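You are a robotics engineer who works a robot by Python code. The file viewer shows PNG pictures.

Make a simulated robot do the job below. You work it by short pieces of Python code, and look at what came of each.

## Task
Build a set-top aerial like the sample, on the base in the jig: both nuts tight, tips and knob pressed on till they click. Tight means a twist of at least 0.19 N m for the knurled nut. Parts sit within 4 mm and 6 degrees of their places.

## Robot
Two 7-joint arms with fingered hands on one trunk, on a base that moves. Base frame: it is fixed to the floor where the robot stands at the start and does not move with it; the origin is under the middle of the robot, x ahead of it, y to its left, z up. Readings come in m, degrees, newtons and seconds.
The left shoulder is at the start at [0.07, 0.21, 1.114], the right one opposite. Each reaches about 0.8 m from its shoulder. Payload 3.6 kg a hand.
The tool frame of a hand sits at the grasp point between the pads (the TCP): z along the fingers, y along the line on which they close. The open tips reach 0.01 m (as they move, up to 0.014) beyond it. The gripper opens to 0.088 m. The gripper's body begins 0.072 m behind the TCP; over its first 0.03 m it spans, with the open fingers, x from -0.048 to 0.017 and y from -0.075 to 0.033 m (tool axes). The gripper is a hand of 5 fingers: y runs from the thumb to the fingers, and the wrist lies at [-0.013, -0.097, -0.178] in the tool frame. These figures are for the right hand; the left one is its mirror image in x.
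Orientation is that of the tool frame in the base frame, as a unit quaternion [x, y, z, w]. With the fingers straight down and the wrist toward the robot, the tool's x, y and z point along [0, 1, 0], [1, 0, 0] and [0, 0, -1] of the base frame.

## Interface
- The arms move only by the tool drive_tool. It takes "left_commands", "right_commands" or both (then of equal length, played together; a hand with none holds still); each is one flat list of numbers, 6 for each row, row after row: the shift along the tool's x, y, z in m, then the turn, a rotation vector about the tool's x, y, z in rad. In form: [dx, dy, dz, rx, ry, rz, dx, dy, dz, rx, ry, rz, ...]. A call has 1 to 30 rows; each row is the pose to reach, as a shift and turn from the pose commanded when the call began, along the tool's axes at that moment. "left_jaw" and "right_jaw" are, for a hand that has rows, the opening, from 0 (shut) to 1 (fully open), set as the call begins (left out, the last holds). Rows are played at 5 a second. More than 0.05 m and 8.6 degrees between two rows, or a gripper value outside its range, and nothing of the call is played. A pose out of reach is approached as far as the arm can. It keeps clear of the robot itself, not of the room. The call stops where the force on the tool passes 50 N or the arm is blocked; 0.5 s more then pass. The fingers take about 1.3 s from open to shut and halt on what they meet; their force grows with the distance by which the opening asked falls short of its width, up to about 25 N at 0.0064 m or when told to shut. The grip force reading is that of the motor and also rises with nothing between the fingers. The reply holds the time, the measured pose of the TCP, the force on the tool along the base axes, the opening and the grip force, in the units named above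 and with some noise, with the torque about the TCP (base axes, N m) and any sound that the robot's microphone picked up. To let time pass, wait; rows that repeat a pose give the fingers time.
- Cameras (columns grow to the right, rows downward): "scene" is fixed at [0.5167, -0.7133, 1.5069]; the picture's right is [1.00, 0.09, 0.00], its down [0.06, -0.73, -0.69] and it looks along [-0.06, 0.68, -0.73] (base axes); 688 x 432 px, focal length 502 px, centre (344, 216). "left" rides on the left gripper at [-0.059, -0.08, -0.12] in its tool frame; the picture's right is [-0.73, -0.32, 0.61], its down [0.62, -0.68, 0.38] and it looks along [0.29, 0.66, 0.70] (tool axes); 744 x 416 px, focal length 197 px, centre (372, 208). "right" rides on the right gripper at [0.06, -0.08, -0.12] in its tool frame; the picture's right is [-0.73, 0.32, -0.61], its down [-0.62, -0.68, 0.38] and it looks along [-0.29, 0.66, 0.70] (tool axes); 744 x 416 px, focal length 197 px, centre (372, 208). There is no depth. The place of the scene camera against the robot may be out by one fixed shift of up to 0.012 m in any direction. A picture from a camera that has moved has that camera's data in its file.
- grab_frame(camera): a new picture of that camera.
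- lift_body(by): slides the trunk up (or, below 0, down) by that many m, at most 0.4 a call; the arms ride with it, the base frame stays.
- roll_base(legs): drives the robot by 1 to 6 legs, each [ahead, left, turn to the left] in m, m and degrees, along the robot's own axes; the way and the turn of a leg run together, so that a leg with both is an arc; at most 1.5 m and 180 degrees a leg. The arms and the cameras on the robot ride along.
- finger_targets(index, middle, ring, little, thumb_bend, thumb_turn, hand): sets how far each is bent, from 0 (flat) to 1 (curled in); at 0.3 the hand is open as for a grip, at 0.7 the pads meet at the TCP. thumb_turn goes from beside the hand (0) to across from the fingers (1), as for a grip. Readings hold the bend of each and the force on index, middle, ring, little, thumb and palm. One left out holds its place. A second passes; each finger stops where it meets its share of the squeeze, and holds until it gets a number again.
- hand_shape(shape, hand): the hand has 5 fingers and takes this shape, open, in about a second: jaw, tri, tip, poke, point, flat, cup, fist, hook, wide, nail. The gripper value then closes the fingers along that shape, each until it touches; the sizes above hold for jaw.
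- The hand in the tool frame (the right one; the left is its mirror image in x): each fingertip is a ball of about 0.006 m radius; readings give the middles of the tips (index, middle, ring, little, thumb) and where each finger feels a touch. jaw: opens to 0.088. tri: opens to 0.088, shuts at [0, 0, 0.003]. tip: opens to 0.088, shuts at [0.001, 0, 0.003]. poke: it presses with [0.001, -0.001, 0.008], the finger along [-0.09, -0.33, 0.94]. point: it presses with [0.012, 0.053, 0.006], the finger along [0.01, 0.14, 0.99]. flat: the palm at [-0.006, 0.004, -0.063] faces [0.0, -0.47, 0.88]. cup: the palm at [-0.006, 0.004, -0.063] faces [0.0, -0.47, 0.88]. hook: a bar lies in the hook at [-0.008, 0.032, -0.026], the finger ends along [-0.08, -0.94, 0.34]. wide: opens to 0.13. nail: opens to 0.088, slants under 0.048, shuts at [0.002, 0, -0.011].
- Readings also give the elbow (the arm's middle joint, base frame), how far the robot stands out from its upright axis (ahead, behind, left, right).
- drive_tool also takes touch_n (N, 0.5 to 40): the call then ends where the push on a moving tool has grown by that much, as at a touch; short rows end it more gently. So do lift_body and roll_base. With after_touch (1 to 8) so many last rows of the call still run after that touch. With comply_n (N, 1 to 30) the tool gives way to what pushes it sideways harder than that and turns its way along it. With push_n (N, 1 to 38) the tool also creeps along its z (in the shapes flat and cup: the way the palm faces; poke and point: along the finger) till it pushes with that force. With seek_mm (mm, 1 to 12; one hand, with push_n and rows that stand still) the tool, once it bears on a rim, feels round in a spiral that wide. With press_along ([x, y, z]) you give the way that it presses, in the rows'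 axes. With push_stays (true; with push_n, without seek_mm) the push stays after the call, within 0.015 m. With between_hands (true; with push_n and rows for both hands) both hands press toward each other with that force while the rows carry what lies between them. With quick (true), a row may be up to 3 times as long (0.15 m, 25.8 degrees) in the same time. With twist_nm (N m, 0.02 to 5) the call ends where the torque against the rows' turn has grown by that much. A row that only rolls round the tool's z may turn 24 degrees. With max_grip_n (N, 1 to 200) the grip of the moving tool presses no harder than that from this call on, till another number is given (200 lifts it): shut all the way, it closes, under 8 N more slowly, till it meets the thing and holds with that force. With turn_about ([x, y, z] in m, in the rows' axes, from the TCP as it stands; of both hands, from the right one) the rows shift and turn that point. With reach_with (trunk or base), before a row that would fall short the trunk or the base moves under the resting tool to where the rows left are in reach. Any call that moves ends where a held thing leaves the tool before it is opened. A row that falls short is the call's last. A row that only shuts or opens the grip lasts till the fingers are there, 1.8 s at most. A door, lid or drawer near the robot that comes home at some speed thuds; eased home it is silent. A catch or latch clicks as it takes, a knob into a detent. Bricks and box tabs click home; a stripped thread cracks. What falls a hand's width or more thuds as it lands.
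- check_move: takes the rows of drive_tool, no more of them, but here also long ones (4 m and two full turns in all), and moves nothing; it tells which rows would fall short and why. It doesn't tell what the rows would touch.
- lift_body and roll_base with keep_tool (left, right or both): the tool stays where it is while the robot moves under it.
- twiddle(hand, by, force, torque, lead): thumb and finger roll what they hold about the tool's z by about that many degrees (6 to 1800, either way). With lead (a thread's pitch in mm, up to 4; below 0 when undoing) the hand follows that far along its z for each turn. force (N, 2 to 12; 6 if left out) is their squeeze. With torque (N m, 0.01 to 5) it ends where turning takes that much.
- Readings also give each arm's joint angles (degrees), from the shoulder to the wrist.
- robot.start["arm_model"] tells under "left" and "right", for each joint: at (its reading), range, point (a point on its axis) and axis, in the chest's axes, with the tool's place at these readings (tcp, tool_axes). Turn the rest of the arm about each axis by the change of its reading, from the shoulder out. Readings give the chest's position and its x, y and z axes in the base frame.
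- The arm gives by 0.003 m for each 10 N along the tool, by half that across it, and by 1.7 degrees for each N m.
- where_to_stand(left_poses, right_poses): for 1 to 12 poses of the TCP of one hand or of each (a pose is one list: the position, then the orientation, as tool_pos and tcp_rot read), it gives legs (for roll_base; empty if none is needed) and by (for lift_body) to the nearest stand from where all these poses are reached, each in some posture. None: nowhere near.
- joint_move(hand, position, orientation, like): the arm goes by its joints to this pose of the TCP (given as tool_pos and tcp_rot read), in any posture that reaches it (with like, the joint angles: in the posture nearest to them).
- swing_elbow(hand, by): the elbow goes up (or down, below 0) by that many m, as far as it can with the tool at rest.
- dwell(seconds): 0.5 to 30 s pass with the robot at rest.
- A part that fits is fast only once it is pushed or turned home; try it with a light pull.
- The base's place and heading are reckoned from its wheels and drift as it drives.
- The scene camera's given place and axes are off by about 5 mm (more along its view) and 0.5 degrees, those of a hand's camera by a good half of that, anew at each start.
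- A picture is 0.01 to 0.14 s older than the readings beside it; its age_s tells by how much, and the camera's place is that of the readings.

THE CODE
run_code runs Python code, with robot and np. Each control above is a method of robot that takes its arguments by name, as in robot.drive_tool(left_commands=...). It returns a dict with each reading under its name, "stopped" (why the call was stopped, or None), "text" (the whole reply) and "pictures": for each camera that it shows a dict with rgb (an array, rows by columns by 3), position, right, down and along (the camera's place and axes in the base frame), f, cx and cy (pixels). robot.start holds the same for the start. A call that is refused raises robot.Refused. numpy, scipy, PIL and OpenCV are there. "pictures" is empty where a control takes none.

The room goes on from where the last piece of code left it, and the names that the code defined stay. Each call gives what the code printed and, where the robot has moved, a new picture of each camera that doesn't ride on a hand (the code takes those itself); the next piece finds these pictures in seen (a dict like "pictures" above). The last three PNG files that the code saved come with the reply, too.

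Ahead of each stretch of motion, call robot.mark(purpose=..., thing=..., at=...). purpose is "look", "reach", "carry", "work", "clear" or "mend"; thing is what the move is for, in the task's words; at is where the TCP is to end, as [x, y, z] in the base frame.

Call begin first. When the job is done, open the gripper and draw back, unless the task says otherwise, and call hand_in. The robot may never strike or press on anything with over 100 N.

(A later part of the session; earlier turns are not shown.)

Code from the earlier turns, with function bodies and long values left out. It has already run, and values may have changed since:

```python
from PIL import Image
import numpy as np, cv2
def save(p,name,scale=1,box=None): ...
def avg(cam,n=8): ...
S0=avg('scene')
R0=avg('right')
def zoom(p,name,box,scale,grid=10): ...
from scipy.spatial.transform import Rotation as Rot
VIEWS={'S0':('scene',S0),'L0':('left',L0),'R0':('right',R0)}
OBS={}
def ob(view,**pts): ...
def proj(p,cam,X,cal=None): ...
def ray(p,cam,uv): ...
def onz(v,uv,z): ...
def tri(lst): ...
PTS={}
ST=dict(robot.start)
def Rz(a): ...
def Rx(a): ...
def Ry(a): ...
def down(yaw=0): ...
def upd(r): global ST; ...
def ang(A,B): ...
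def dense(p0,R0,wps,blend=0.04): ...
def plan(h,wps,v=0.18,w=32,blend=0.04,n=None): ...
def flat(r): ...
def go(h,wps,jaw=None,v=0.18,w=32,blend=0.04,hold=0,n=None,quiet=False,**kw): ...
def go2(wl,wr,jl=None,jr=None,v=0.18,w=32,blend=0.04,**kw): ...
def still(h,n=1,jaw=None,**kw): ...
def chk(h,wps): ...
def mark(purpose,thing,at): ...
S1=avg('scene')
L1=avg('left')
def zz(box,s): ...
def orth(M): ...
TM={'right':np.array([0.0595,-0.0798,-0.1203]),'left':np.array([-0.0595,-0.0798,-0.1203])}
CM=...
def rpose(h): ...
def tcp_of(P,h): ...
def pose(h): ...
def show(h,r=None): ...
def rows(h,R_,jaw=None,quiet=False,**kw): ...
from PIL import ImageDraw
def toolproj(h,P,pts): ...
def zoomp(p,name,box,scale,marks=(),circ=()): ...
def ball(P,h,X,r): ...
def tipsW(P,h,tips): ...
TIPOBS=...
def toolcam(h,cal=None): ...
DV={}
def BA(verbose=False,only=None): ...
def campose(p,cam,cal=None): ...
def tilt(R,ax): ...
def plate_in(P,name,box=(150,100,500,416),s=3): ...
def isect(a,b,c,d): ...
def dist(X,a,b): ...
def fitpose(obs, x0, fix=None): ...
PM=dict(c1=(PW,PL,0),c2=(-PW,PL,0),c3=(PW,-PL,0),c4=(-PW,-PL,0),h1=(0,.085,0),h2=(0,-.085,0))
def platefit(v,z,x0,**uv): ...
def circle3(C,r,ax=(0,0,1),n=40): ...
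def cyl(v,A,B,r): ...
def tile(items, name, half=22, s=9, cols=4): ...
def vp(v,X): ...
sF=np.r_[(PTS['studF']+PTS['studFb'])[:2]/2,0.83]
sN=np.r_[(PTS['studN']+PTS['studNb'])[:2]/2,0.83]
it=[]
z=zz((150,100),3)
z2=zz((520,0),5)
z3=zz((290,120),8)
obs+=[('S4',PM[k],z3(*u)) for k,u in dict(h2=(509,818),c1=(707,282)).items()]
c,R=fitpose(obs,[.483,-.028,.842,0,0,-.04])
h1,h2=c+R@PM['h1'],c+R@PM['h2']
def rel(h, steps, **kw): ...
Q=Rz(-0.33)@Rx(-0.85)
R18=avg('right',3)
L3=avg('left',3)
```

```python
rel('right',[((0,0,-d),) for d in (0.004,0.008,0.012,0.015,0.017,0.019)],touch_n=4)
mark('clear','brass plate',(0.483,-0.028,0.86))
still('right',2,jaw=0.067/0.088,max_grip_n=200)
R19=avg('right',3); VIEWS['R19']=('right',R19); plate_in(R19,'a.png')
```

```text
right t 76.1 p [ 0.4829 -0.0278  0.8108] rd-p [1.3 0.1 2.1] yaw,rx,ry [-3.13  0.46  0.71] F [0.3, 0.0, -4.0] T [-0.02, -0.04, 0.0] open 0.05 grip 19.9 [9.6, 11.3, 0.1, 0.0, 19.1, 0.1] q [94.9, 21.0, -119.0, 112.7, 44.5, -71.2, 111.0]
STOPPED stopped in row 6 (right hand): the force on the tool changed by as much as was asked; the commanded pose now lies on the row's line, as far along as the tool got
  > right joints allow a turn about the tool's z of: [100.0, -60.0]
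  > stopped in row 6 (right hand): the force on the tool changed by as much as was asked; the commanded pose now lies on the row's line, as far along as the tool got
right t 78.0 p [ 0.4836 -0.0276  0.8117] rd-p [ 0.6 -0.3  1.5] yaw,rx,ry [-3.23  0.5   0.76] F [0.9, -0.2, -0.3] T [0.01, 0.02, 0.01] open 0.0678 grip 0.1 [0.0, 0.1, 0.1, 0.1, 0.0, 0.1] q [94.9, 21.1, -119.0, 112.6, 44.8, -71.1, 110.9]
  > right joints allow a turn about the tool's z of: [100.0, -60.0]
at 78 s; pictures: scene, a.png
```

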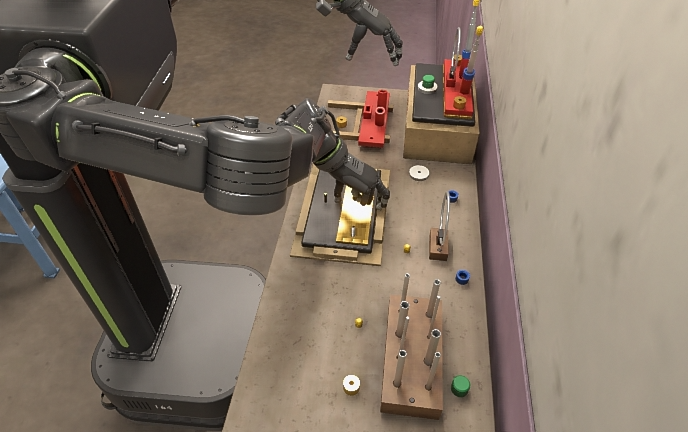

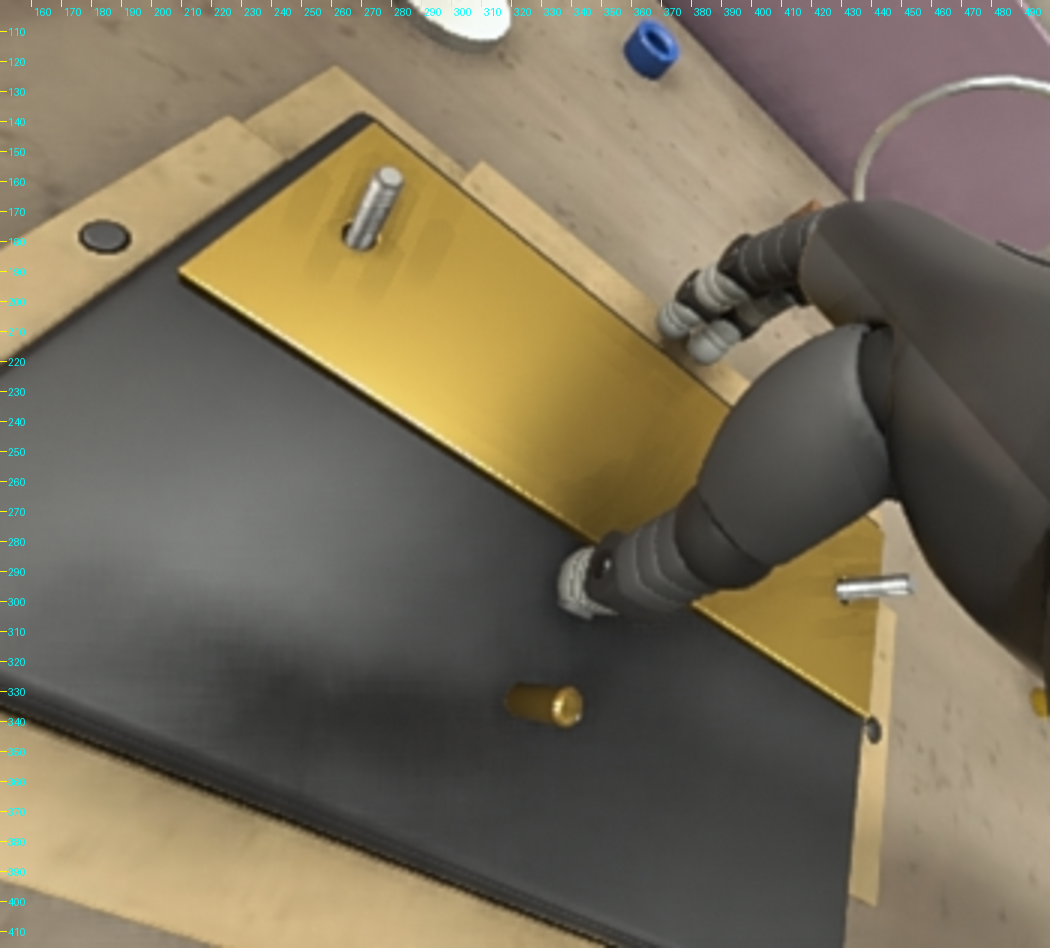

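```python
z=zz((150,100),3)
ob('R19',scrF=z(105,237),scrN=z(873,730),spin=z(567,706),col1=z(657,41),bFR=z(336,66),studF=z(390,178),studN=z(906,585))
BA(True,['studF','studN','spin','col1','bh1','bh2','bc1','bc2','bc3','sock1','sock2','slot','nutL','dial'])
z=zz((370,80),5)
for n,uv,zz_ in (('sock1 base',(409,826),0.8045),('sock2 base',(243,954),0.8045),('cross',(288,1172),0.79),('cross',(640,945),0.79),('cross',(678,985),0.79)): print(n,onz('L1',z(*uv),zz_))
print('slot corners',[onz('L1',z(*uv),0.8235) for uv in ((290,985),(389,912),(438,975),(334,1051),(310,988),(385,936),(416,969),(339,1020))])
print(tri([('L1',z(678,985)),('S0',(310+392/9,80+470/9))]),tri([('L1',z(318,1212)),('S0',(310+427/9,80+255/9))]))
p,R=tcp_of(R0,'right')
cur=[]
for sx in (-1,1):
    cur+=cyl('S0',p+R@[sx*0.026,0.0125,-0.002],p+R@[sx*0.038,0.0125,-0.043],0.0105)
cur.append(vp('S0',np.array([p+R@[a*.099,b*.028,-0.002] for a,b in ((1,1),(1,-1),(-1,-1),(-1,1),(1,1))])))
zoomp(S0,'a.png',(160,190,320,340),6,(),cur)
p,R=tcp_of(L1,'left'); cur=[]
for sx in (-1,1):
    cur+=cyl('S1',p+R@[sx*0.026,0.0125,-0.002],p+R@[sx*0.038,0.0125,-0.043],0.0105)
zoomp(S1,'b.png',(320,0,430,90),8,(),cur)
```

```text
studF [0.4857 0.0564 0.8305] {'S0': [-0.3, 0.5], 'L0': [0.5, 0.3], 'R0': [0.1, -0.1], 'L1': [-0.0, 0.2], 'R19': [0.1, -0.3]}
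studN [ 0.4791 -0.1127  0.8294] {'S0': [0.3, -1.1], 'L0': [0.1, -0.0], 'R0': [-0.2, 0.1], 'R1': [-0.2, 0.4], 'R19': [0.3, -0.4]}
spin [ 0.4188 -0.0257  0.8222] {'S0': [0.1, -0.1], 'L0': [-0.0, -0.0], 'R0': [-0.2, 0.2], 'R17': [-0.0, -0.2], 'R19': [0.1, 0.1]}
dial [0.6036 0.094  0.7861] {'S0': [-0.1, -0.0], 'R0': [-0.0, 0.1], 'L1': [0.0, 0.1], 'R17': [0.1, -0.1]}
col1 [0.6687 0.0273 0.7908] {'S0': [-0.6, 0.1], 'L0': [-0.5, -0.0], 'R0': [0.1, -0.1], 'L1': [-0.3, 0.1], 'R17': [0.2, -0.1], 'R19': [0.0, 0.5]}
bh1 [0.4975 0.1759 0.8048] {'S0': [0.0, 0.0], 'L0': [-0.0, -0.0], 'L1': [0.0, 0.0]}
sock1 [0.5122 0.2221 0.8459] {'S0': [-0.2, 0.2], 'L0': [-0.0, 0.1], 'L1': [-0.1, -0.1]}
bc1 [0.5251 0.1599 0.8043] {'S0': [-0.5, 0.5], 'L0': [-0.2, 0.1], 'L1': [-0.2, -0.2]}
bc2 [0.4694 0.1622 0.8041] {'S0': [0.0, -0.2], 'L0': [0.2, -0.1], 'L1': [-0.0, 0.0]}
slot [0.4839 0.2592 0.8235] {'S0': [0.0, -0.2], 'L0': [0.0, -0.1], 'L1': [0.1, 0.1]}
sock2 [0.5156 0.2979 0.8456] {'L1': [-0.3, -0.2], 'L0': [0.2, 0.4], 'S0': [0.1, 0.3]}
nutL [0.4236 0.2512 0.7949] {'L1': [-0.0, -0.0], 'S0': [-0.1, 0.0]}
bh2 [0.5043 0.3444 0.8053] {'S0': [-0.0, 0.0], 'L0': [-0.0, -0.0]}
bc3 [0.4782 0.3597 0.8055] {'S0': [0.3, -0.1], 'L1': [0.1, 0.1]}
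{'scene': array([-0.0014,  0.0046,  0.0084, -0.0029, -0.0011, -0.0025]), 'left': array([ 0.0013,  0.002 ,  0.0058, -0.0004, -0.0006,  0.0023]), 'right': array([-0.001 ,  0.0005, -0.0028,  0.0008,  0.0006, -0.0008])} 50.681972815440005
sock1 base [0.5119 0.2301 0.8045]
sock2 base [0.5132 0.2869 0.8045]
cross [0.4676 0.3131 0.79  ]
cross [0.4627 0.2095 0.79  ]
cross [0.4521 0.2097 0.79  ]
slot corners [array([0.4923, 0.2754, 0.8235]), array([0.4914, 0.2453, 0.8235]), array([0.4742, 0.2455, 0.8235]), array([0.4746, 0.2755, 0.8235]), array([0.4889, 0.2717, 0.8235]), array([0.4877, 0.2496, 0.8235]), array([0.4779, 0.2486, 0.8235]), array([0.4793, 0.2703, 0.8235])]
[0.4536 0.21   0.7913] [0.4572 0.3131 0.7855]
at 78 s; pictures: a.png, b.png
```

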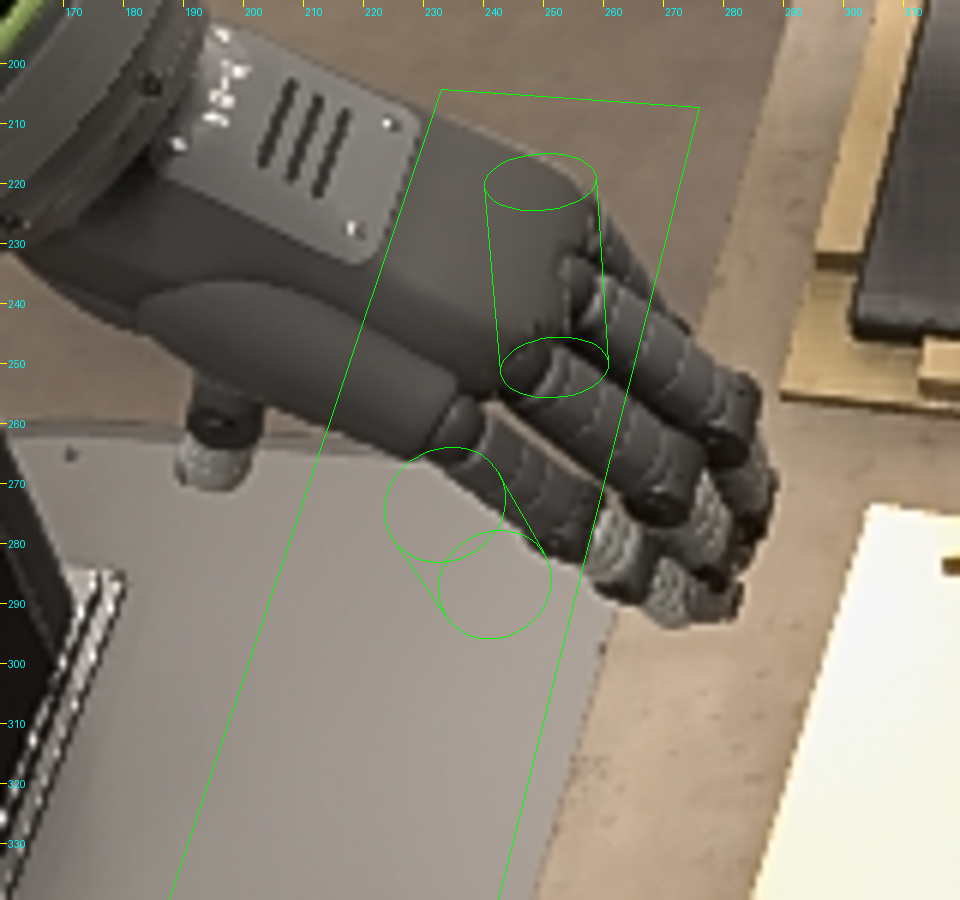

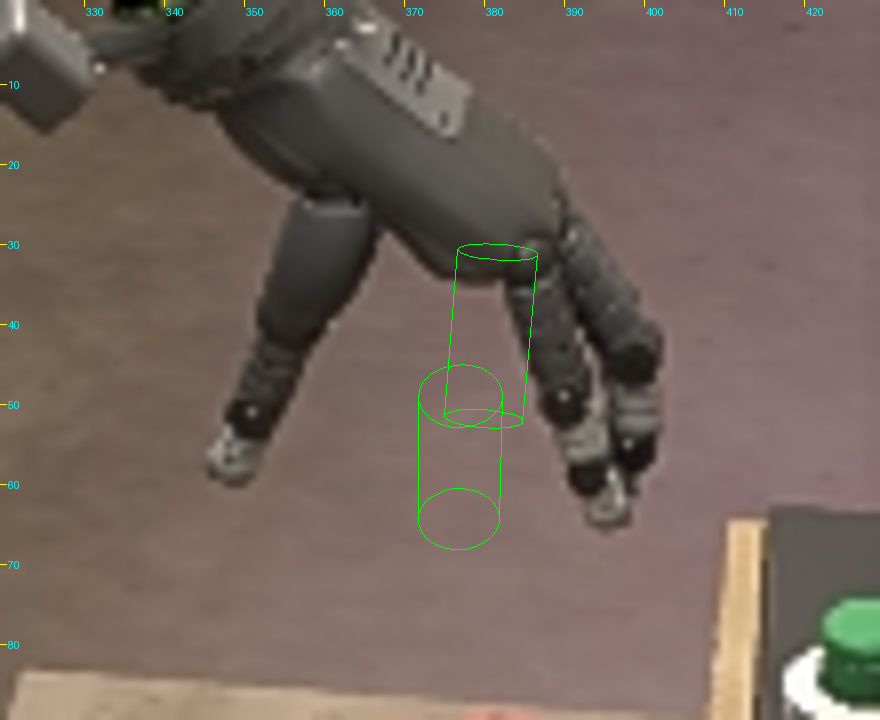

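```python
bc=np.array([0.5012,0.2602,0.8045])
mark('reach','red bracket (left hand), knurled nut (right hand)',(bc[0],bc[1],0.8035))
upd(robot.finger_targets(hand='left',index=0.38,middle=0.38,ring=0.38,little=0.08,thumb_bend=0.38)); print(ST['left_fingertips'],ST['left_opening'])
go2([((bc[0],bc[1],0.87),down(-2.5))],[((0.483,-0.028,0.875),down(-3)),((0.475,-0.30,0.875),down(0)),((0.482,-0.385,0.84),down(0))])
L4=avg('left',4); VIEWS['L4']=('left',L4); zoom(L4,'a.png',(250,60,620,416),3)
R20=avg('right',4); VIEWS['R20']=('right',R20); save(R20,'b.png',2)
```

```text
[[-0.0053, 0.042, 0.0036], [0.009, 0.0427, 0.0031], [0.0225, 0.0414, 0.0007], [0.0424, 0.06, -0.0255], [-0.0017, -0.0417, 0.0035]] 0.0692
left t 83.1 p [0.5001 0.2574 0.8711] rd-p [ 1.8  3.  -0.9] yaw,rx,ry [-2.31 -0.05 -0.01] F [0.5, -0.8, 0.5] T [0.01, 0.02, -0.03] open 0.0692 grip 0.0 [0.0, 0.0, 0.1, 0.0, 0.1, 0.0] q [105.2, 66.4, -121.4, 121.0, 49.8, -52.6, 68.8]
right t 83.1 p [ 0.482  -0.3846  0.8394] rd-p [-1.5 -0.1  2.4] yaw,rx,ry [-0.06 -0.18 -0.15] F [-0.5, 0.1, 0.1] T [0.0, -0.01, 0.0] open 0.0679 grip 0.0 [0.0, 0.0, 0.1, 0.0, 0.1, 0.1] q [102.7, 83.7, -122.3, 113.7, 55.3, -41.9, 46.8]
  > left joints allow a turn about the tool's z of: [130.0, -100.0]
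  > right joints allow a turn about the tool's z of: [90.0, -110.0]
at 83 s; pictures: scene, a.png, b.png
```

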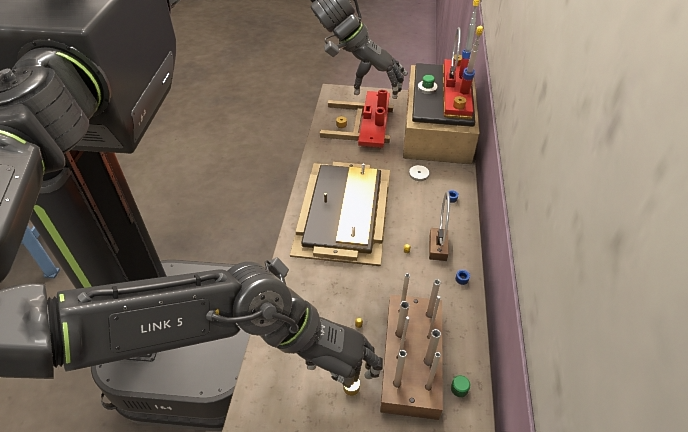

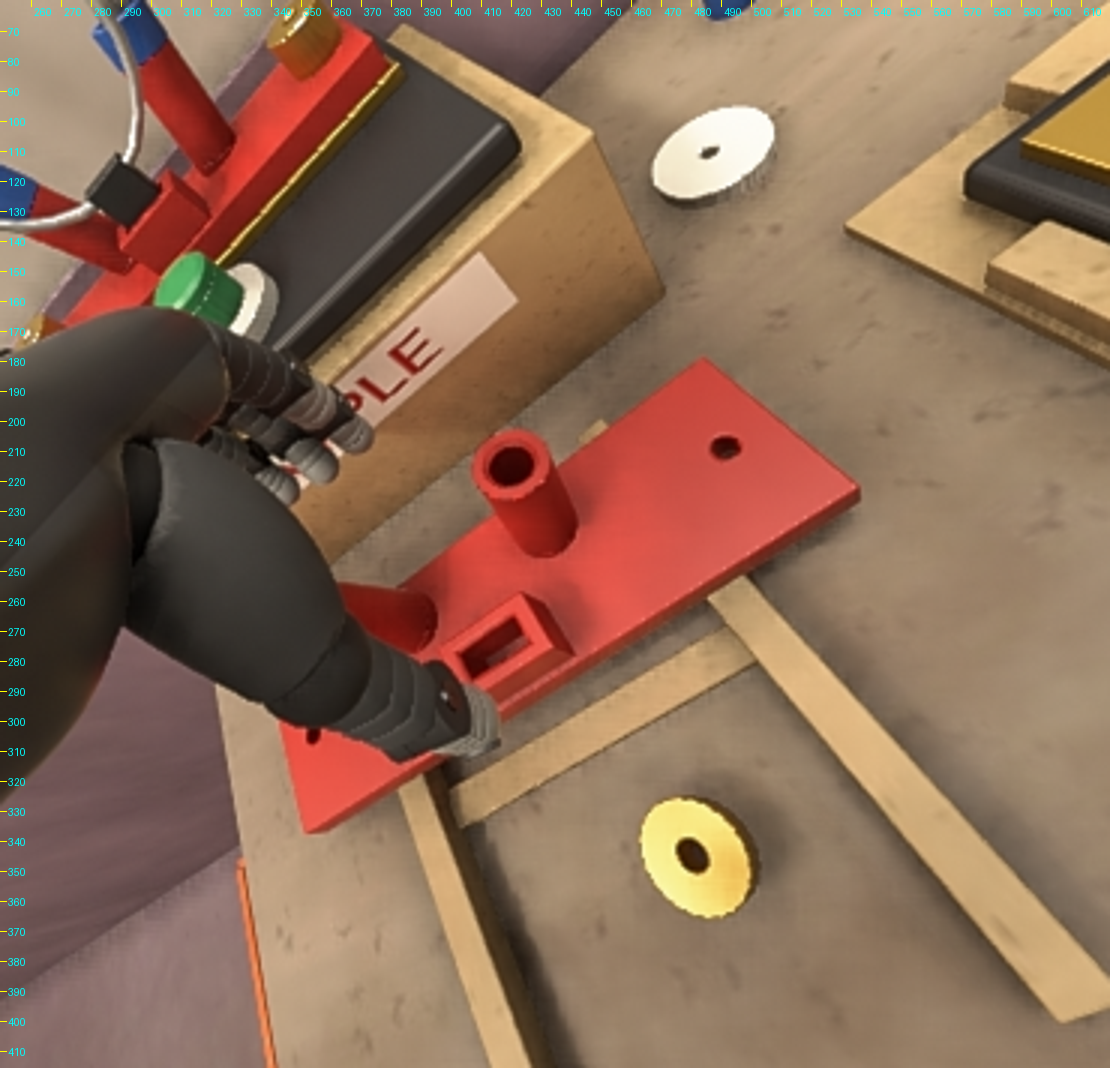

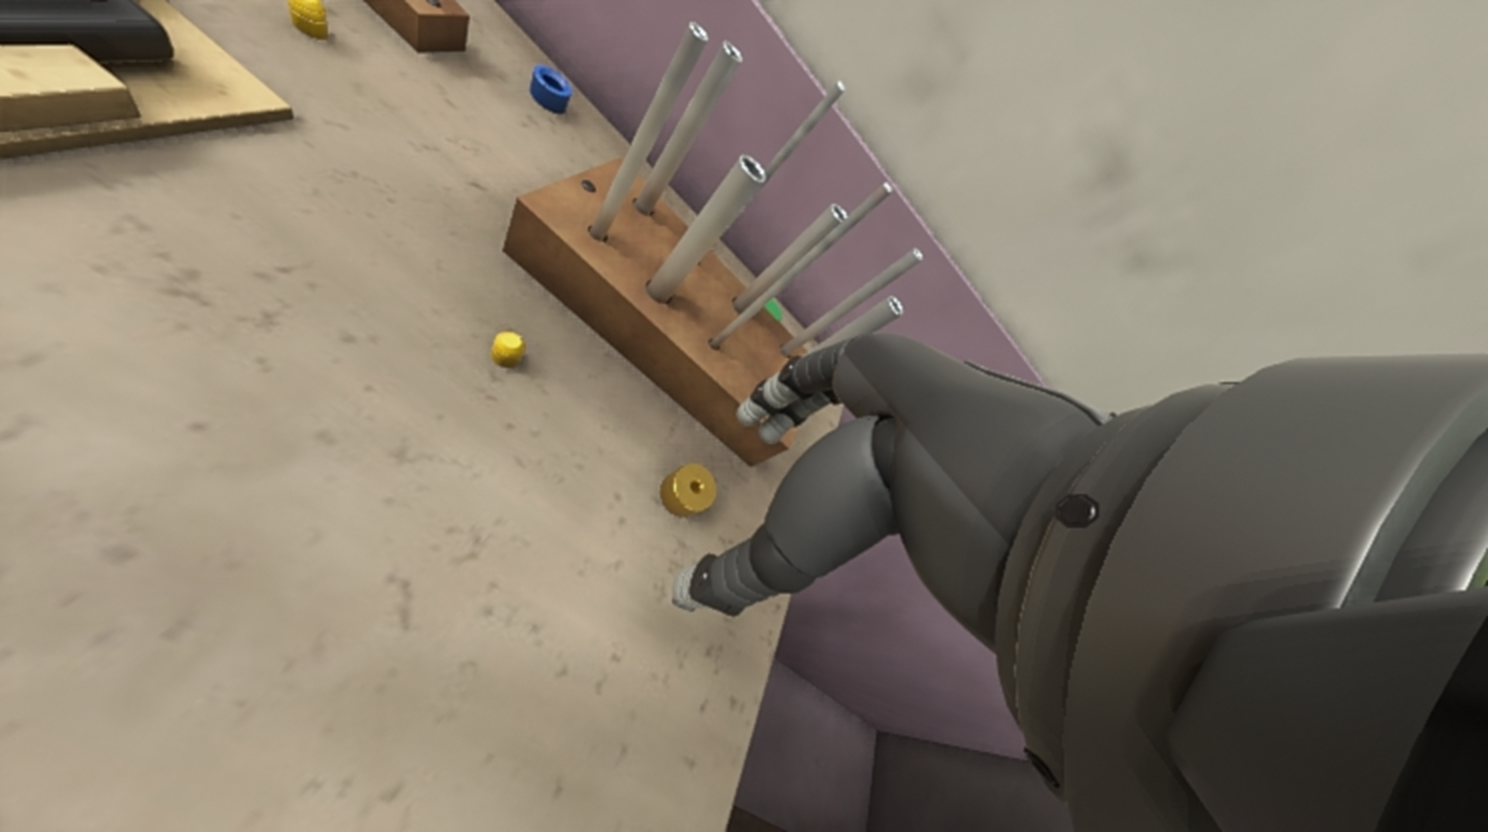

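```python
z=zz((250,60),3)
ob('L4',dial=z(710,152),bFR=z(845,227),pedb=z(665,291),bh1=z(726,448),bc1=z(705,357),bc2=z(860,488),bc3=z(305,832),bh2=z(314,735),sock1=z(511,465),slot=z(493,645),nutL=z(693,856))
ob('R20',nutR=(696.5/2,486.5/2),rs1=(588/2,186/2),rb0=(503/2,250/2),bNR=(292/2,112/2),A=(698/2,33/2),B=(732/2,52/2),C=(753/2,168/2),D=(840/2,87/2),E=(887/2,187/2),F=(839/2,213/2),G=(895/2,305/2),H=(918/2,254/2))
TL=np.array(ST['left_fingertips']); print(TL, proj(toolcam('left'),'left',TL))
zoomp(L4,'a.png',(325,185,425,320),8,proj(toolcam('left'),'left',TL))
TR=np.array(ST['right_fingertips'])
zoomp(R20,'b.png',(325,185,425,320),8,proj(toolcam('right'),'right',TR))
```

```text
[[-0.0053  0.042   0.0036]
 [ 0.009   0.0427  0.0031]
 [ 0.0225  0.0414  0.0007]
 [ 0.0424  0.06   -0.0255]
 [-0.0017 -0.0417  0.0035]] [[366.9808 203.9422]
 [355.2238 213.0486]
 [343.6437 222.0958]
 [304.2237 211.0054]
 [403.997  297.4807]]
at 83 s; pictures: a.png, b.png
```

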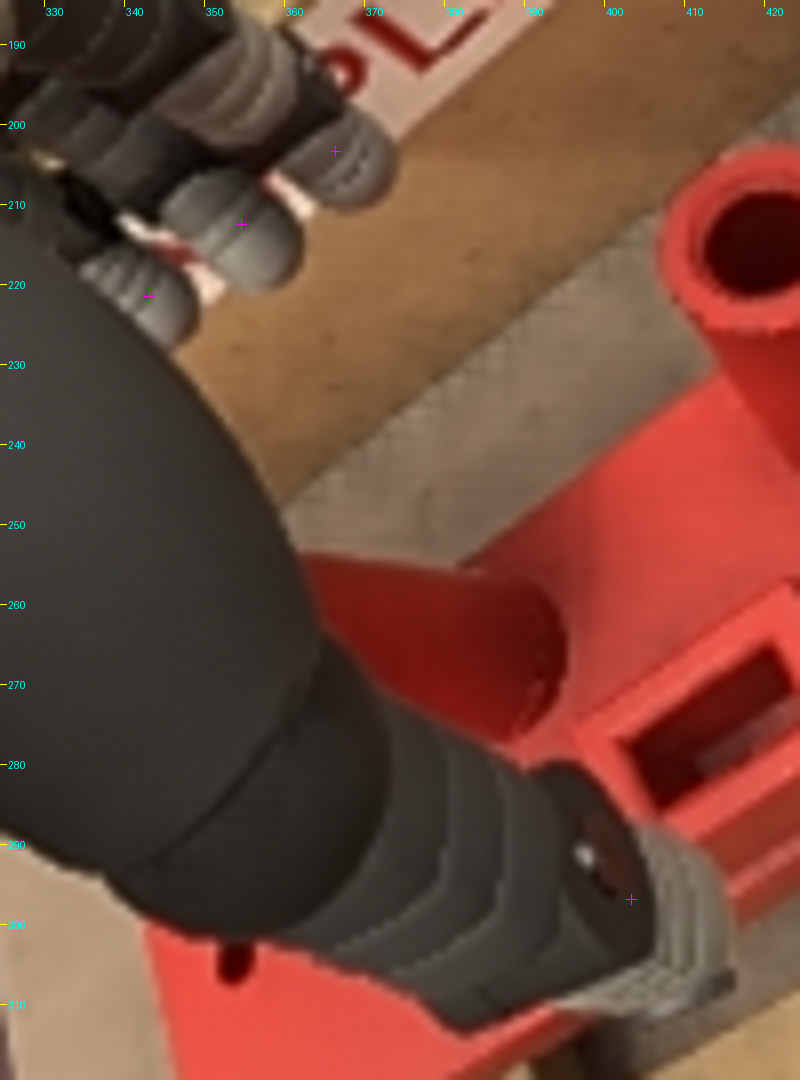

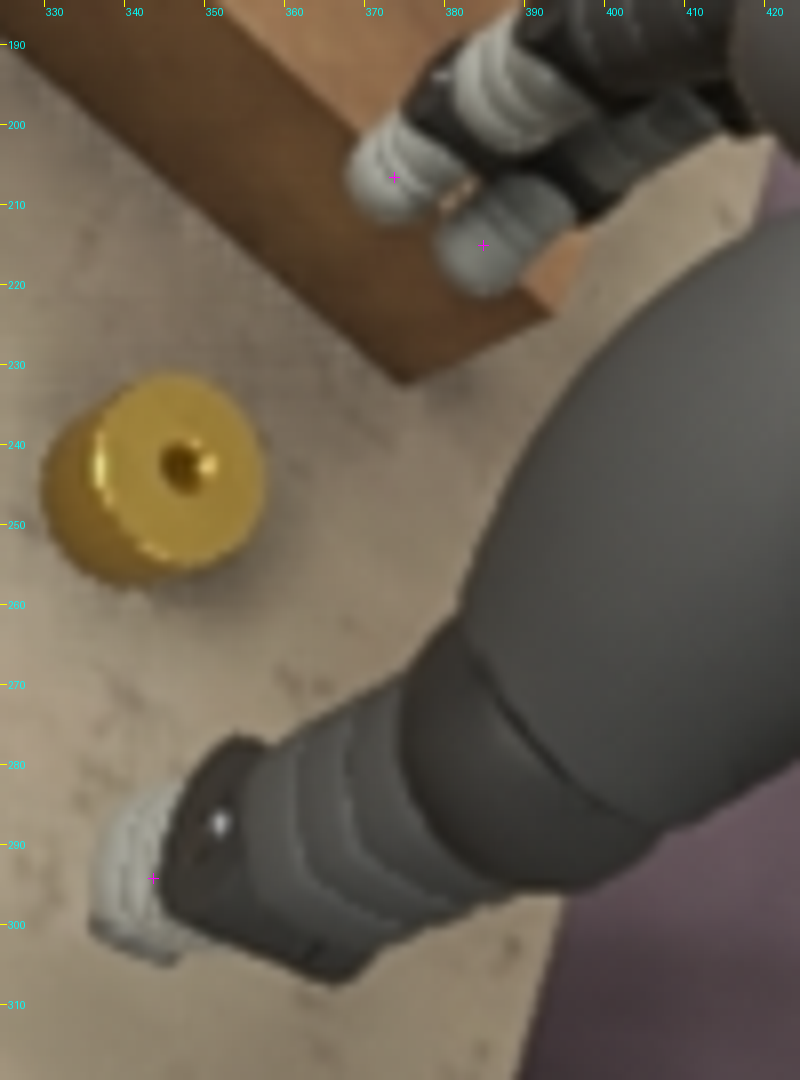

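```python
TIPOBS+= [('left',TL[0],(368.6,205.4)),('left',TL[1],(356.4,215.0)),('left',TL[2],(343.7,223.3)),('left',TL[4],(407,300.5)),('right',TR[0],(374,207)),('right',TR[1],(385.5,215.8)),('right',TR[4],(345,295))]
OBS[('R20','nutR')]=np.array([325+185/8,185+467/8])
BA(True,['studF','studN','spin','col1','bh1','bh2','bc1','bc2','bc3','sock1','sock2','slot','nutL','nutR','dial','A','B','C','D','E','F','G','H'])
for h,X,uv in TIPOBS: print(h,np.round(proj(toolcam(h),h,X)-uv,1))
print(DV['L4'],DV['R20'])
def posev(v):
    h,P=VIEWS[v]; d=P.get('dv',np.zeros(6)); R=orth(np.array([P['right'],P['down'],P['along']]).T)
    o=P['position']+R@d[:3]; R=R@Rot.from_rotvec(d[3:]).as_matrix()@CM[h].T
    return o-R@TM[h],R
print(posev('L4')[0],rpose('left')[0],posev('R20')[0],rpose('right')[0])
```

```text
studF [0.4865 0.0565 0.8304] {'S0': [-0.3, 0.5], 'L0': [0.5, 0.3], 'R0': [0.2, -0.1], 'L1': [-0.0, 0.3], 'R19': [0.2, -0.4]}
studN [ 0.4798 -0.1126  0.8292] {'S0': [0.3, -1.1], 'L0': [0.1, 0.0], 'R0': [-0.1, 0.1], 'R1': [-0.2, 0.4], 'R19': [0.3, -0.4]}
spin [ 0.4195 -0.0255  0.822 ] {'S0': [0.1, -0.1], 'L0': [0.0, -0.0], 'R0': [-0.2, 0.2], 'R17': [-0.0, -0.2], 'R19': [0.1, 0.1]}
dial [0.6044 0.0941 0.786 ] {'S0': [-0.1, -0.0], 'R0': [0.0, 0.0], 'L1': [-0.1, 0.1], 'R17': [0.1, -0.1], 'L4': [0.1, 0.1]}
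col1 [0.6694 0.0273 0.7906] {'S0': [-0.6, 0.0], 'L0': [-0.5, -0.0], 'R0': [0.1, -0.1], 'L1': [-0.4, 0.0], 'R17': [0.2, -0.1], 'R19': [0.0, 0.5]}
A [ 0.5689 -0.2715  0.9093] {'S0': [0.0, 0.3], 'L0': [-0.0, 0.2], 'R0': [-0.0, -0.1], 'R1': [0.0, 0.2], 'R20': [0.1, -0.2]}
B [ 0.6126 -0.273   0.9014] {'S0': [-0.0, -0.3], 'L0': [-0.1, 0.1], 'R0': [0.1, -0.3], 'R1': [0.3, 0.6], 'R20': [-0.1, -0.0]}
C [ 0.5671 -0.3114  0.8936] {'S0': [-0.0, -0.1], 'L0': [-0.0, -0.0], 'R0': [0.0, -0.0], 'R1': [0.3, -0.2], 'R20': [-0.2, 0.3]}
D [ 0.6099 -0.3158  0.925 ] {'S0': [0.1, 0.2], 'L0': [0.0, 0.3], 'R0': [0.2, -0.0], 'R1': [0.1, 0.2], 'R20': [0.0, -0.2]}
E [ 0.568  -0.352   0.9251] {'S0': [-0.1, 0.1], 'R1': [-0.1, 0.0], 'R20': [0.0, -0.1]}
F [ 0.6093 -0.353   0.8935] {'S0': [-0.1, -0.2], 'L0': [-0.1, 0.2], 'R0': [-0.1, -0.2], 'R1': [0.1, -0.3], 'R20': [0.3, 0.5]}
G [ 0.564  -0.3911  0.9013] {'S0': [-0.1, 0.1], 'R0': [0.0, -0.0], 'R1': [0.0, -0.3], 'R20': [-0.0, 0.1]}
H [ 0.608  -0.3931  0.9095] {'S0': [0.2, 0.1], 'L0': [0.2, -0.0], 'R0': [0.0, 0.0], 'R1': [-0.3, -0.4], 'R20': [-0.1, 0.0]}
nutR [ 0.4982 -0.3871  0.7943] {'S0': [0.1, -0.1], 'R0': [0.1, 0.2], 'R20': [-0.0, -0.0]}
bh1 [0.4983 0.1759 0.8048] {'S0': [0.0, -0.0], 'L0': [-0.0, -0.0], 'L1': [0.1, -0.1], 'L4': [-0.1, 0.1]}
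sock1 [0.5132 0.2221 0.846 ] {'S0': [-0.1, 0.1], 'L0': [-0.1, 0.0], 'L1': [-0.0, -0.2], 'L4': [-0.0, 0.1]}
bc1 [0.5258 0.1597 0.8042] {'S0': [-0.6, 0.5], 'L0': [-0.1, 0.1], 'L1': [0.1, -0.2], 'L4': [-0.3, -0.0]}
bc2 [0.4702 0.1622 0.8041] {'S0': [0.0, -0.3], 'L0': [0.3, -0.0], 'L1': [0.1, 0.0], 'L4': [-0.1, -0.0]}
slot [0.485  0.2598 0.8234] {'S0': [0.1, -0.3], 'L0': [-0.1, -0.2], 'L1': [-0.3, 0.3], 'L4': [0.4, -0.1]}
sock2 [0.5166 0.298  0.8456] {'L1': [-0.2, -0.2], 'L0': [0.2, 0.4], 'S0': [0.1, 0.3]}
nutL [0.4247 0.2515 0.7946] {'L1': [-0.2, -0.2], 'S0': [0.0, 0.0], 'L4': [0.1, 0.1]}
bh2 [0.505  0.3455 0.8041] {'S0': [-0.1, 0.2], 'L0': [0.2, 0.1], 'L4': [-0.2, -0.1]}
bc3 [0.4789 0.3603 0.8049] {'S0': [0.2, -0.1], 'L1': [0.3, 0.5], 'L4': [-0.1, -0.3]}
{'scene': array([-0.0003,  0.0047,  0.0086, -0.0028, -0.0014, -0.0017]), 'left': array([ 0.0003,  0.0009,  0.007 , -0.0012,  0.0005,  0.0035]), 'right': array([-0.0009,  0.0003, -0.0025,  0.0004,  0.0002, -0.0002])} 64.21103875808026
right [-0.6  0. ]
right [-0.7  0.6]
right [0.1 0.1]
right [0.5 0.3]
right [-1.5  1.1]
left [-0.8 -0.4]
left [-0.4 -0.9]
left [ 0.6 -0.1]
left [-1.2 -0.6]
right [0.4 0.3]
right [-0.   0.1]
right [-0.8  0.3]
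[-0.0002 -0.      0.0008  0.     -0.0003  0.0004] [ 0.0005  0.0008 -0.0005 -0.0003 -0.0002  0.0011]
[0.5008 0.2578 0.8706] [0.5019 0.2604 0.8702] [ 0.4812 -0.3852  0.8397] [ 0.4805 -0.3847  0.8418]
at 83 s; pictures: none, as the robot has not moved
```

```python
def stepsto(d,Q=None,n=5,ease=True):
    d=np.array(d,float); u=np.arange(1,n+1)/n
    if ease: u=u*u*(3-2*u)
    rv=np.zeros(3) if Q is None else Rot.from_matrix(Q).as_rotvec()
    return [(d*k,Rot.from_rotvec(rv*k).as_matrix()) for k in u]
bc=(PTS['bh1']+PTS['bh2'])/2; print(bc)
p,R=posev('L4')
mark('reach','red bracket',(bc[0],bc[1],0.8035))
rel('left',stepsto((bc[0]-p[0],bc[1]-p[1]-0.0005,0.822-p[2]),None,4),quiet=True)
rel('left',stepsto((0,0,-0.0185),None,4,False),touch_n=3)
L5=avg('left',3); VIEWS['L5']=('left',L5); zoom(L5,'a.png',(250,120,560,380),4)
```

```text
[0.5016 0.2607 0.8045]
left t 85.8 p [0.5033 0.2609 0.8033] rd-p [-0.8  1.3 -0.6] yaw,rx,ry [-2.42 -0.02 -0.08] F [0.0, 0.3, -0.9] T [0.01, 0.01, 0.0] open 0.0692 grip 0.2 [0.1, 0.0, 0.0, 0.1, 0.0, 0.1] q [95.4, 63.3, -123.2, 116.0, 37.8, -46.6, 76.8]
  > left joints allow a turn about the tool's z of: [30.0, -120.0]
at 86 s; pictures: scene, a.png
```

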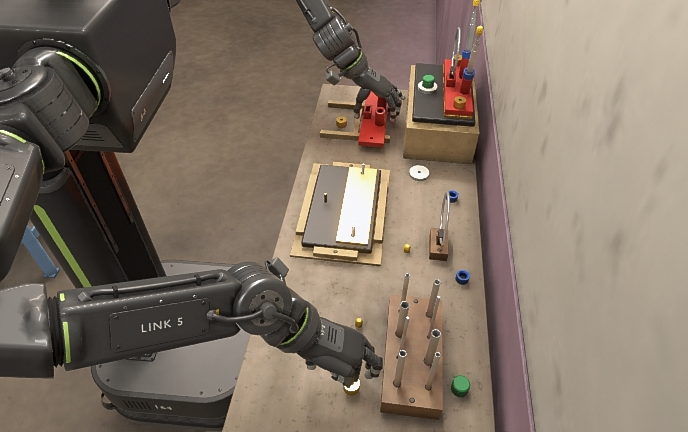

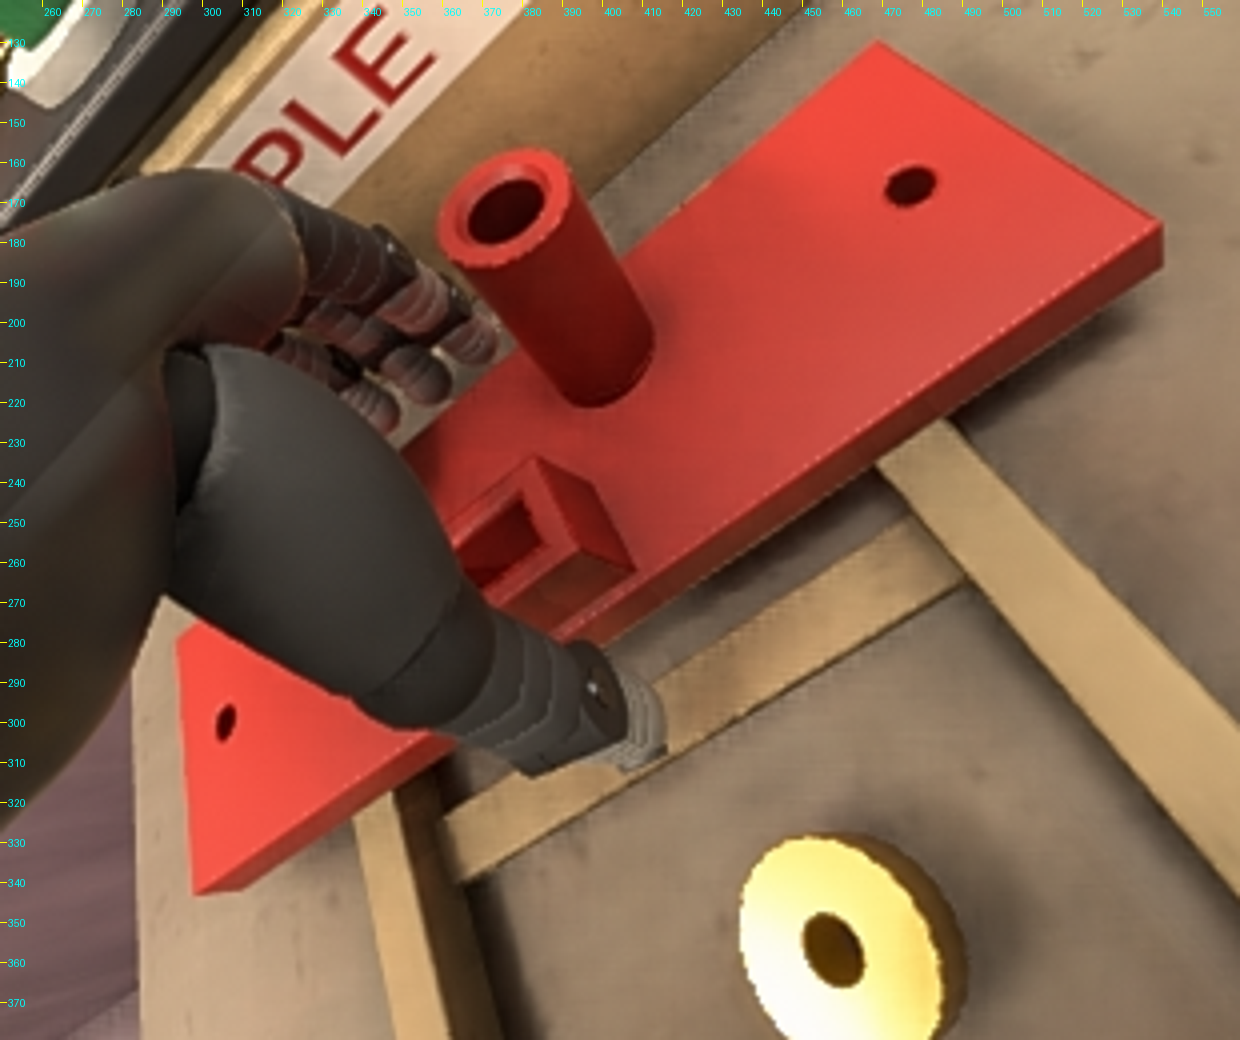

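```python
z=zz((250,120),4)
ob('L5',bh1=z(910,187),bc1=z(879,40),bc2=z(1162,222),bh2=z(226,723),bc3=z(195,894),sock1=z(505,208),nutL=z(833,950))
BA(True,['bh1','bh2','bc1','bc2','bc3','sock1','sock2','slot','nutL'])
bc=(PTS['bh1']+PTS['bh2'])/2; p,R=posev('L5'); print(R.T@(bc-p))
d=PTS['bh2']-PTS['bh1']; byaw=-np.degrees(np.arctan2(d[0],d[1])); print(byaw,np.linalg.norm(d))
B0=(bc.copy(),Rz(byaw))
for k in ('bc1','bc2','bc3','sock1','sock2','slot'): print(k,B0[1].T@(PTS[k]-bc))
def bw(X,B=None):
    B=B or B0; return B[0]+np.array(X)@B[1].T
it=[]
for v,sg in (('L5',-1),('L4',-1),('L1',-1),('L1',1),('L0',-1),('L0',1)):
    top=np.array([0.0135,sg*0.038,0.0413]); ax=np.array([0,sg*np.sin(np.radians(14)),np.cos(np.radians(14))])
    it.append((v,vp(v,bw(top-0.02*ax)),cyl(v,bw(top),bw(top-0.0425*ax),0.0105)))
tile(it,'a.png',half=38,s=6,cols=3)
r=upd(robot.finger_targets(hand='left',index=0.7,middle=0.7,ring=0.7,thumb_bend=0.7)); show('left',r); print(ST['left_fingertips'],ST['left_bend'])
```

```text
bh1 [0.4987 0.176  0.8043] {'S0': [0.0, 0.1], 'L0': [0.0, -0.1], 'L1': [0.1, 0.1], 'L4': [-0.2, 0.2], 'L5': [0.1, -0.2]}
sock1 [0.5136 0.222  0.8455] {'S0': [-0.1, 0.2], 'L0': [0.0, -0.0], 'L1': [0.1, -0.2], 'L4': [0.1, 0.1], 'L5': [-0.2, 0.0]}
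bc1 [0.5261 0.1596 0.8038] {'S0': [-0.6, 0.6], 'L0': [-0.1, 0.1], 'L1': [0.2, -0.2], 'L4': [-0.1, 0.0], 'L5': [-0.2, -0.0]}
bc2 [0.4706 0.1621 0.8042] {'S0': [0.0, -0.4], 'L0': [0.1, 0.0], 'L1': [0.1, -0.1], 'L4': [-0.1, -0.3], 'L5': [0.0, 0.2]}
slot [0.4854 0.2599 0.8231] {'S0': [0.1, -0.3], 'L0': [-0.1, -0.2], 'L1': [-0.2, 0.3], 'L4': [0.4, -0.1]}
sock2 [0.517  0.2981 0.8453] {'L1': [-0.2, -0.2], 'L0': [0.2, 0.4], 'S0': [0.1, 0.3]}
nutL [0.4252 0.2516 0.7945] {'L1': [-0.4, -0.3], 'S0': [0.0, -0.1], 'L4': [-0.1, 0.0], 'L5': [0.3, 0.1]}
bh2 [0.5055 0.3453 0.8039] {'S0': [-0.1, 0.2], 'L0': [0.2, 0.1], 'L4': [-0.1, -0.2], 'L5': [-0.0, 0.1]}
bc3 [0.4792 0.3612 0.8037] {'S0': [0.2, 0.0], 'L1': [0.3, 0.8], 'L4': [-0.0, 0.1], 'L5': [-0.1, -0.4]}
{'scene': array([-0.0011,  0.0046,  0.0086, -0.0032, -0.0003, -0.0019]), 'left': array([ 0.0004,  0.0011,  0.0068, -0.0001, -0.0002,  0.0035]), 'right': array([-0.001 ,  0.0004, -0.0023,  0.0007,  0.0009,  0.0002])} 69.61709523155257
[-0.0004 -0.     -0.    ]
-2.291788235882941 0.16947592419078814
bc1 [ 0.028  -0.1    -0.0003]
bc2 [-0.0275 -0.0997  0.0001]
bc3 [-0.0268  0.0996 -0.0004]
sock1 [ 0.013  -0.0382  0.0414]
sock2 [0.0134 0.0381 0.0411]
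slot [-0.0167 -0.0015  0.019 ]
left t 86.9 p [0.5032 0.2604 0.8045] rd-p [0.  1.5 1.6] yaw,rx,ry [-2.47  0.07 -0.22] F [1.5, -1.3, 3.5] T [0.02, -0.01, -0.06] open 0.0495 grip 16.9 [6.7, 4.7, 6.5, 0.1, 17.0, 0.0] q [95.5, 63.3, -123.2, 116.1, 37.9, -46.6, 76.7]
[[-0.0105, 0.0348, 0.0071], [0.0131, 0.0334, 0.009], [0.0298, 0.0305, 0.0042], [0.0424, 0.06, -0.0255], [-0.0051, -0.0294, 0.0054]] [0.41, 0.43, 0.46, 0.08, 0.36, 0.97]
at 87 s; pictures: scene, a.png
```

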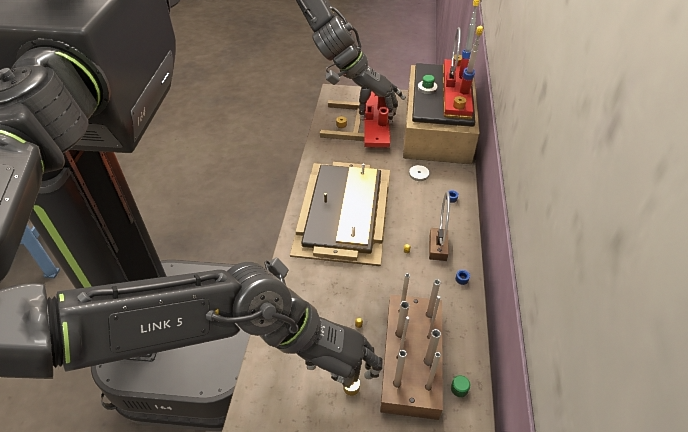

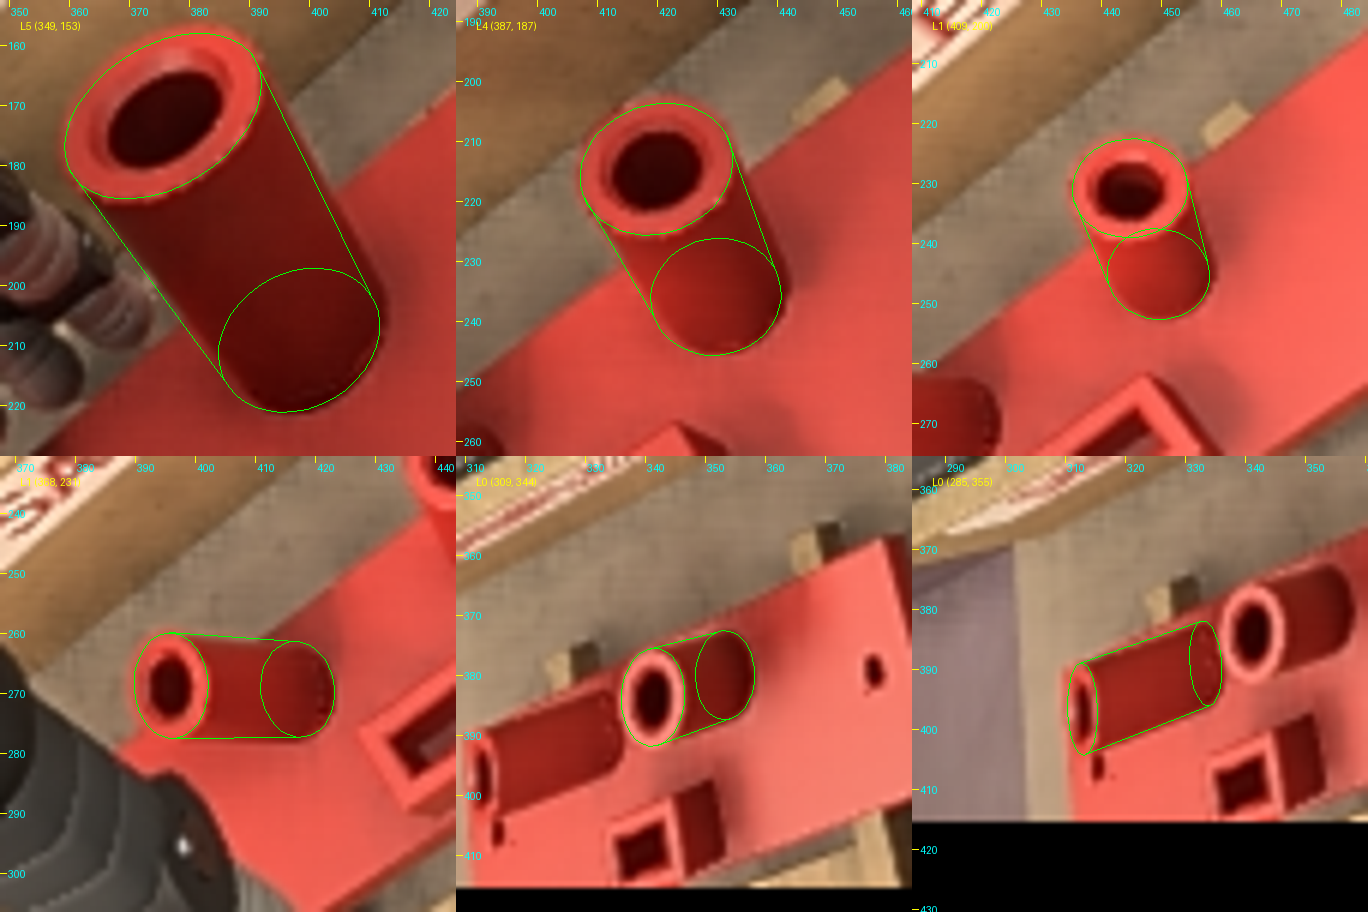

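```python
L6=avg('left',3); VIEWS['L6']=('left',L6); zoom(L6,'a.png',(250,120,560,380),4)
S5=avg('scene',3); VIEWS['S5']=('scene',S5); zoom(S5,'b.png',(320,50,430,160),8)
```

```text
at 87 s; pictures: a.png, b.png
```

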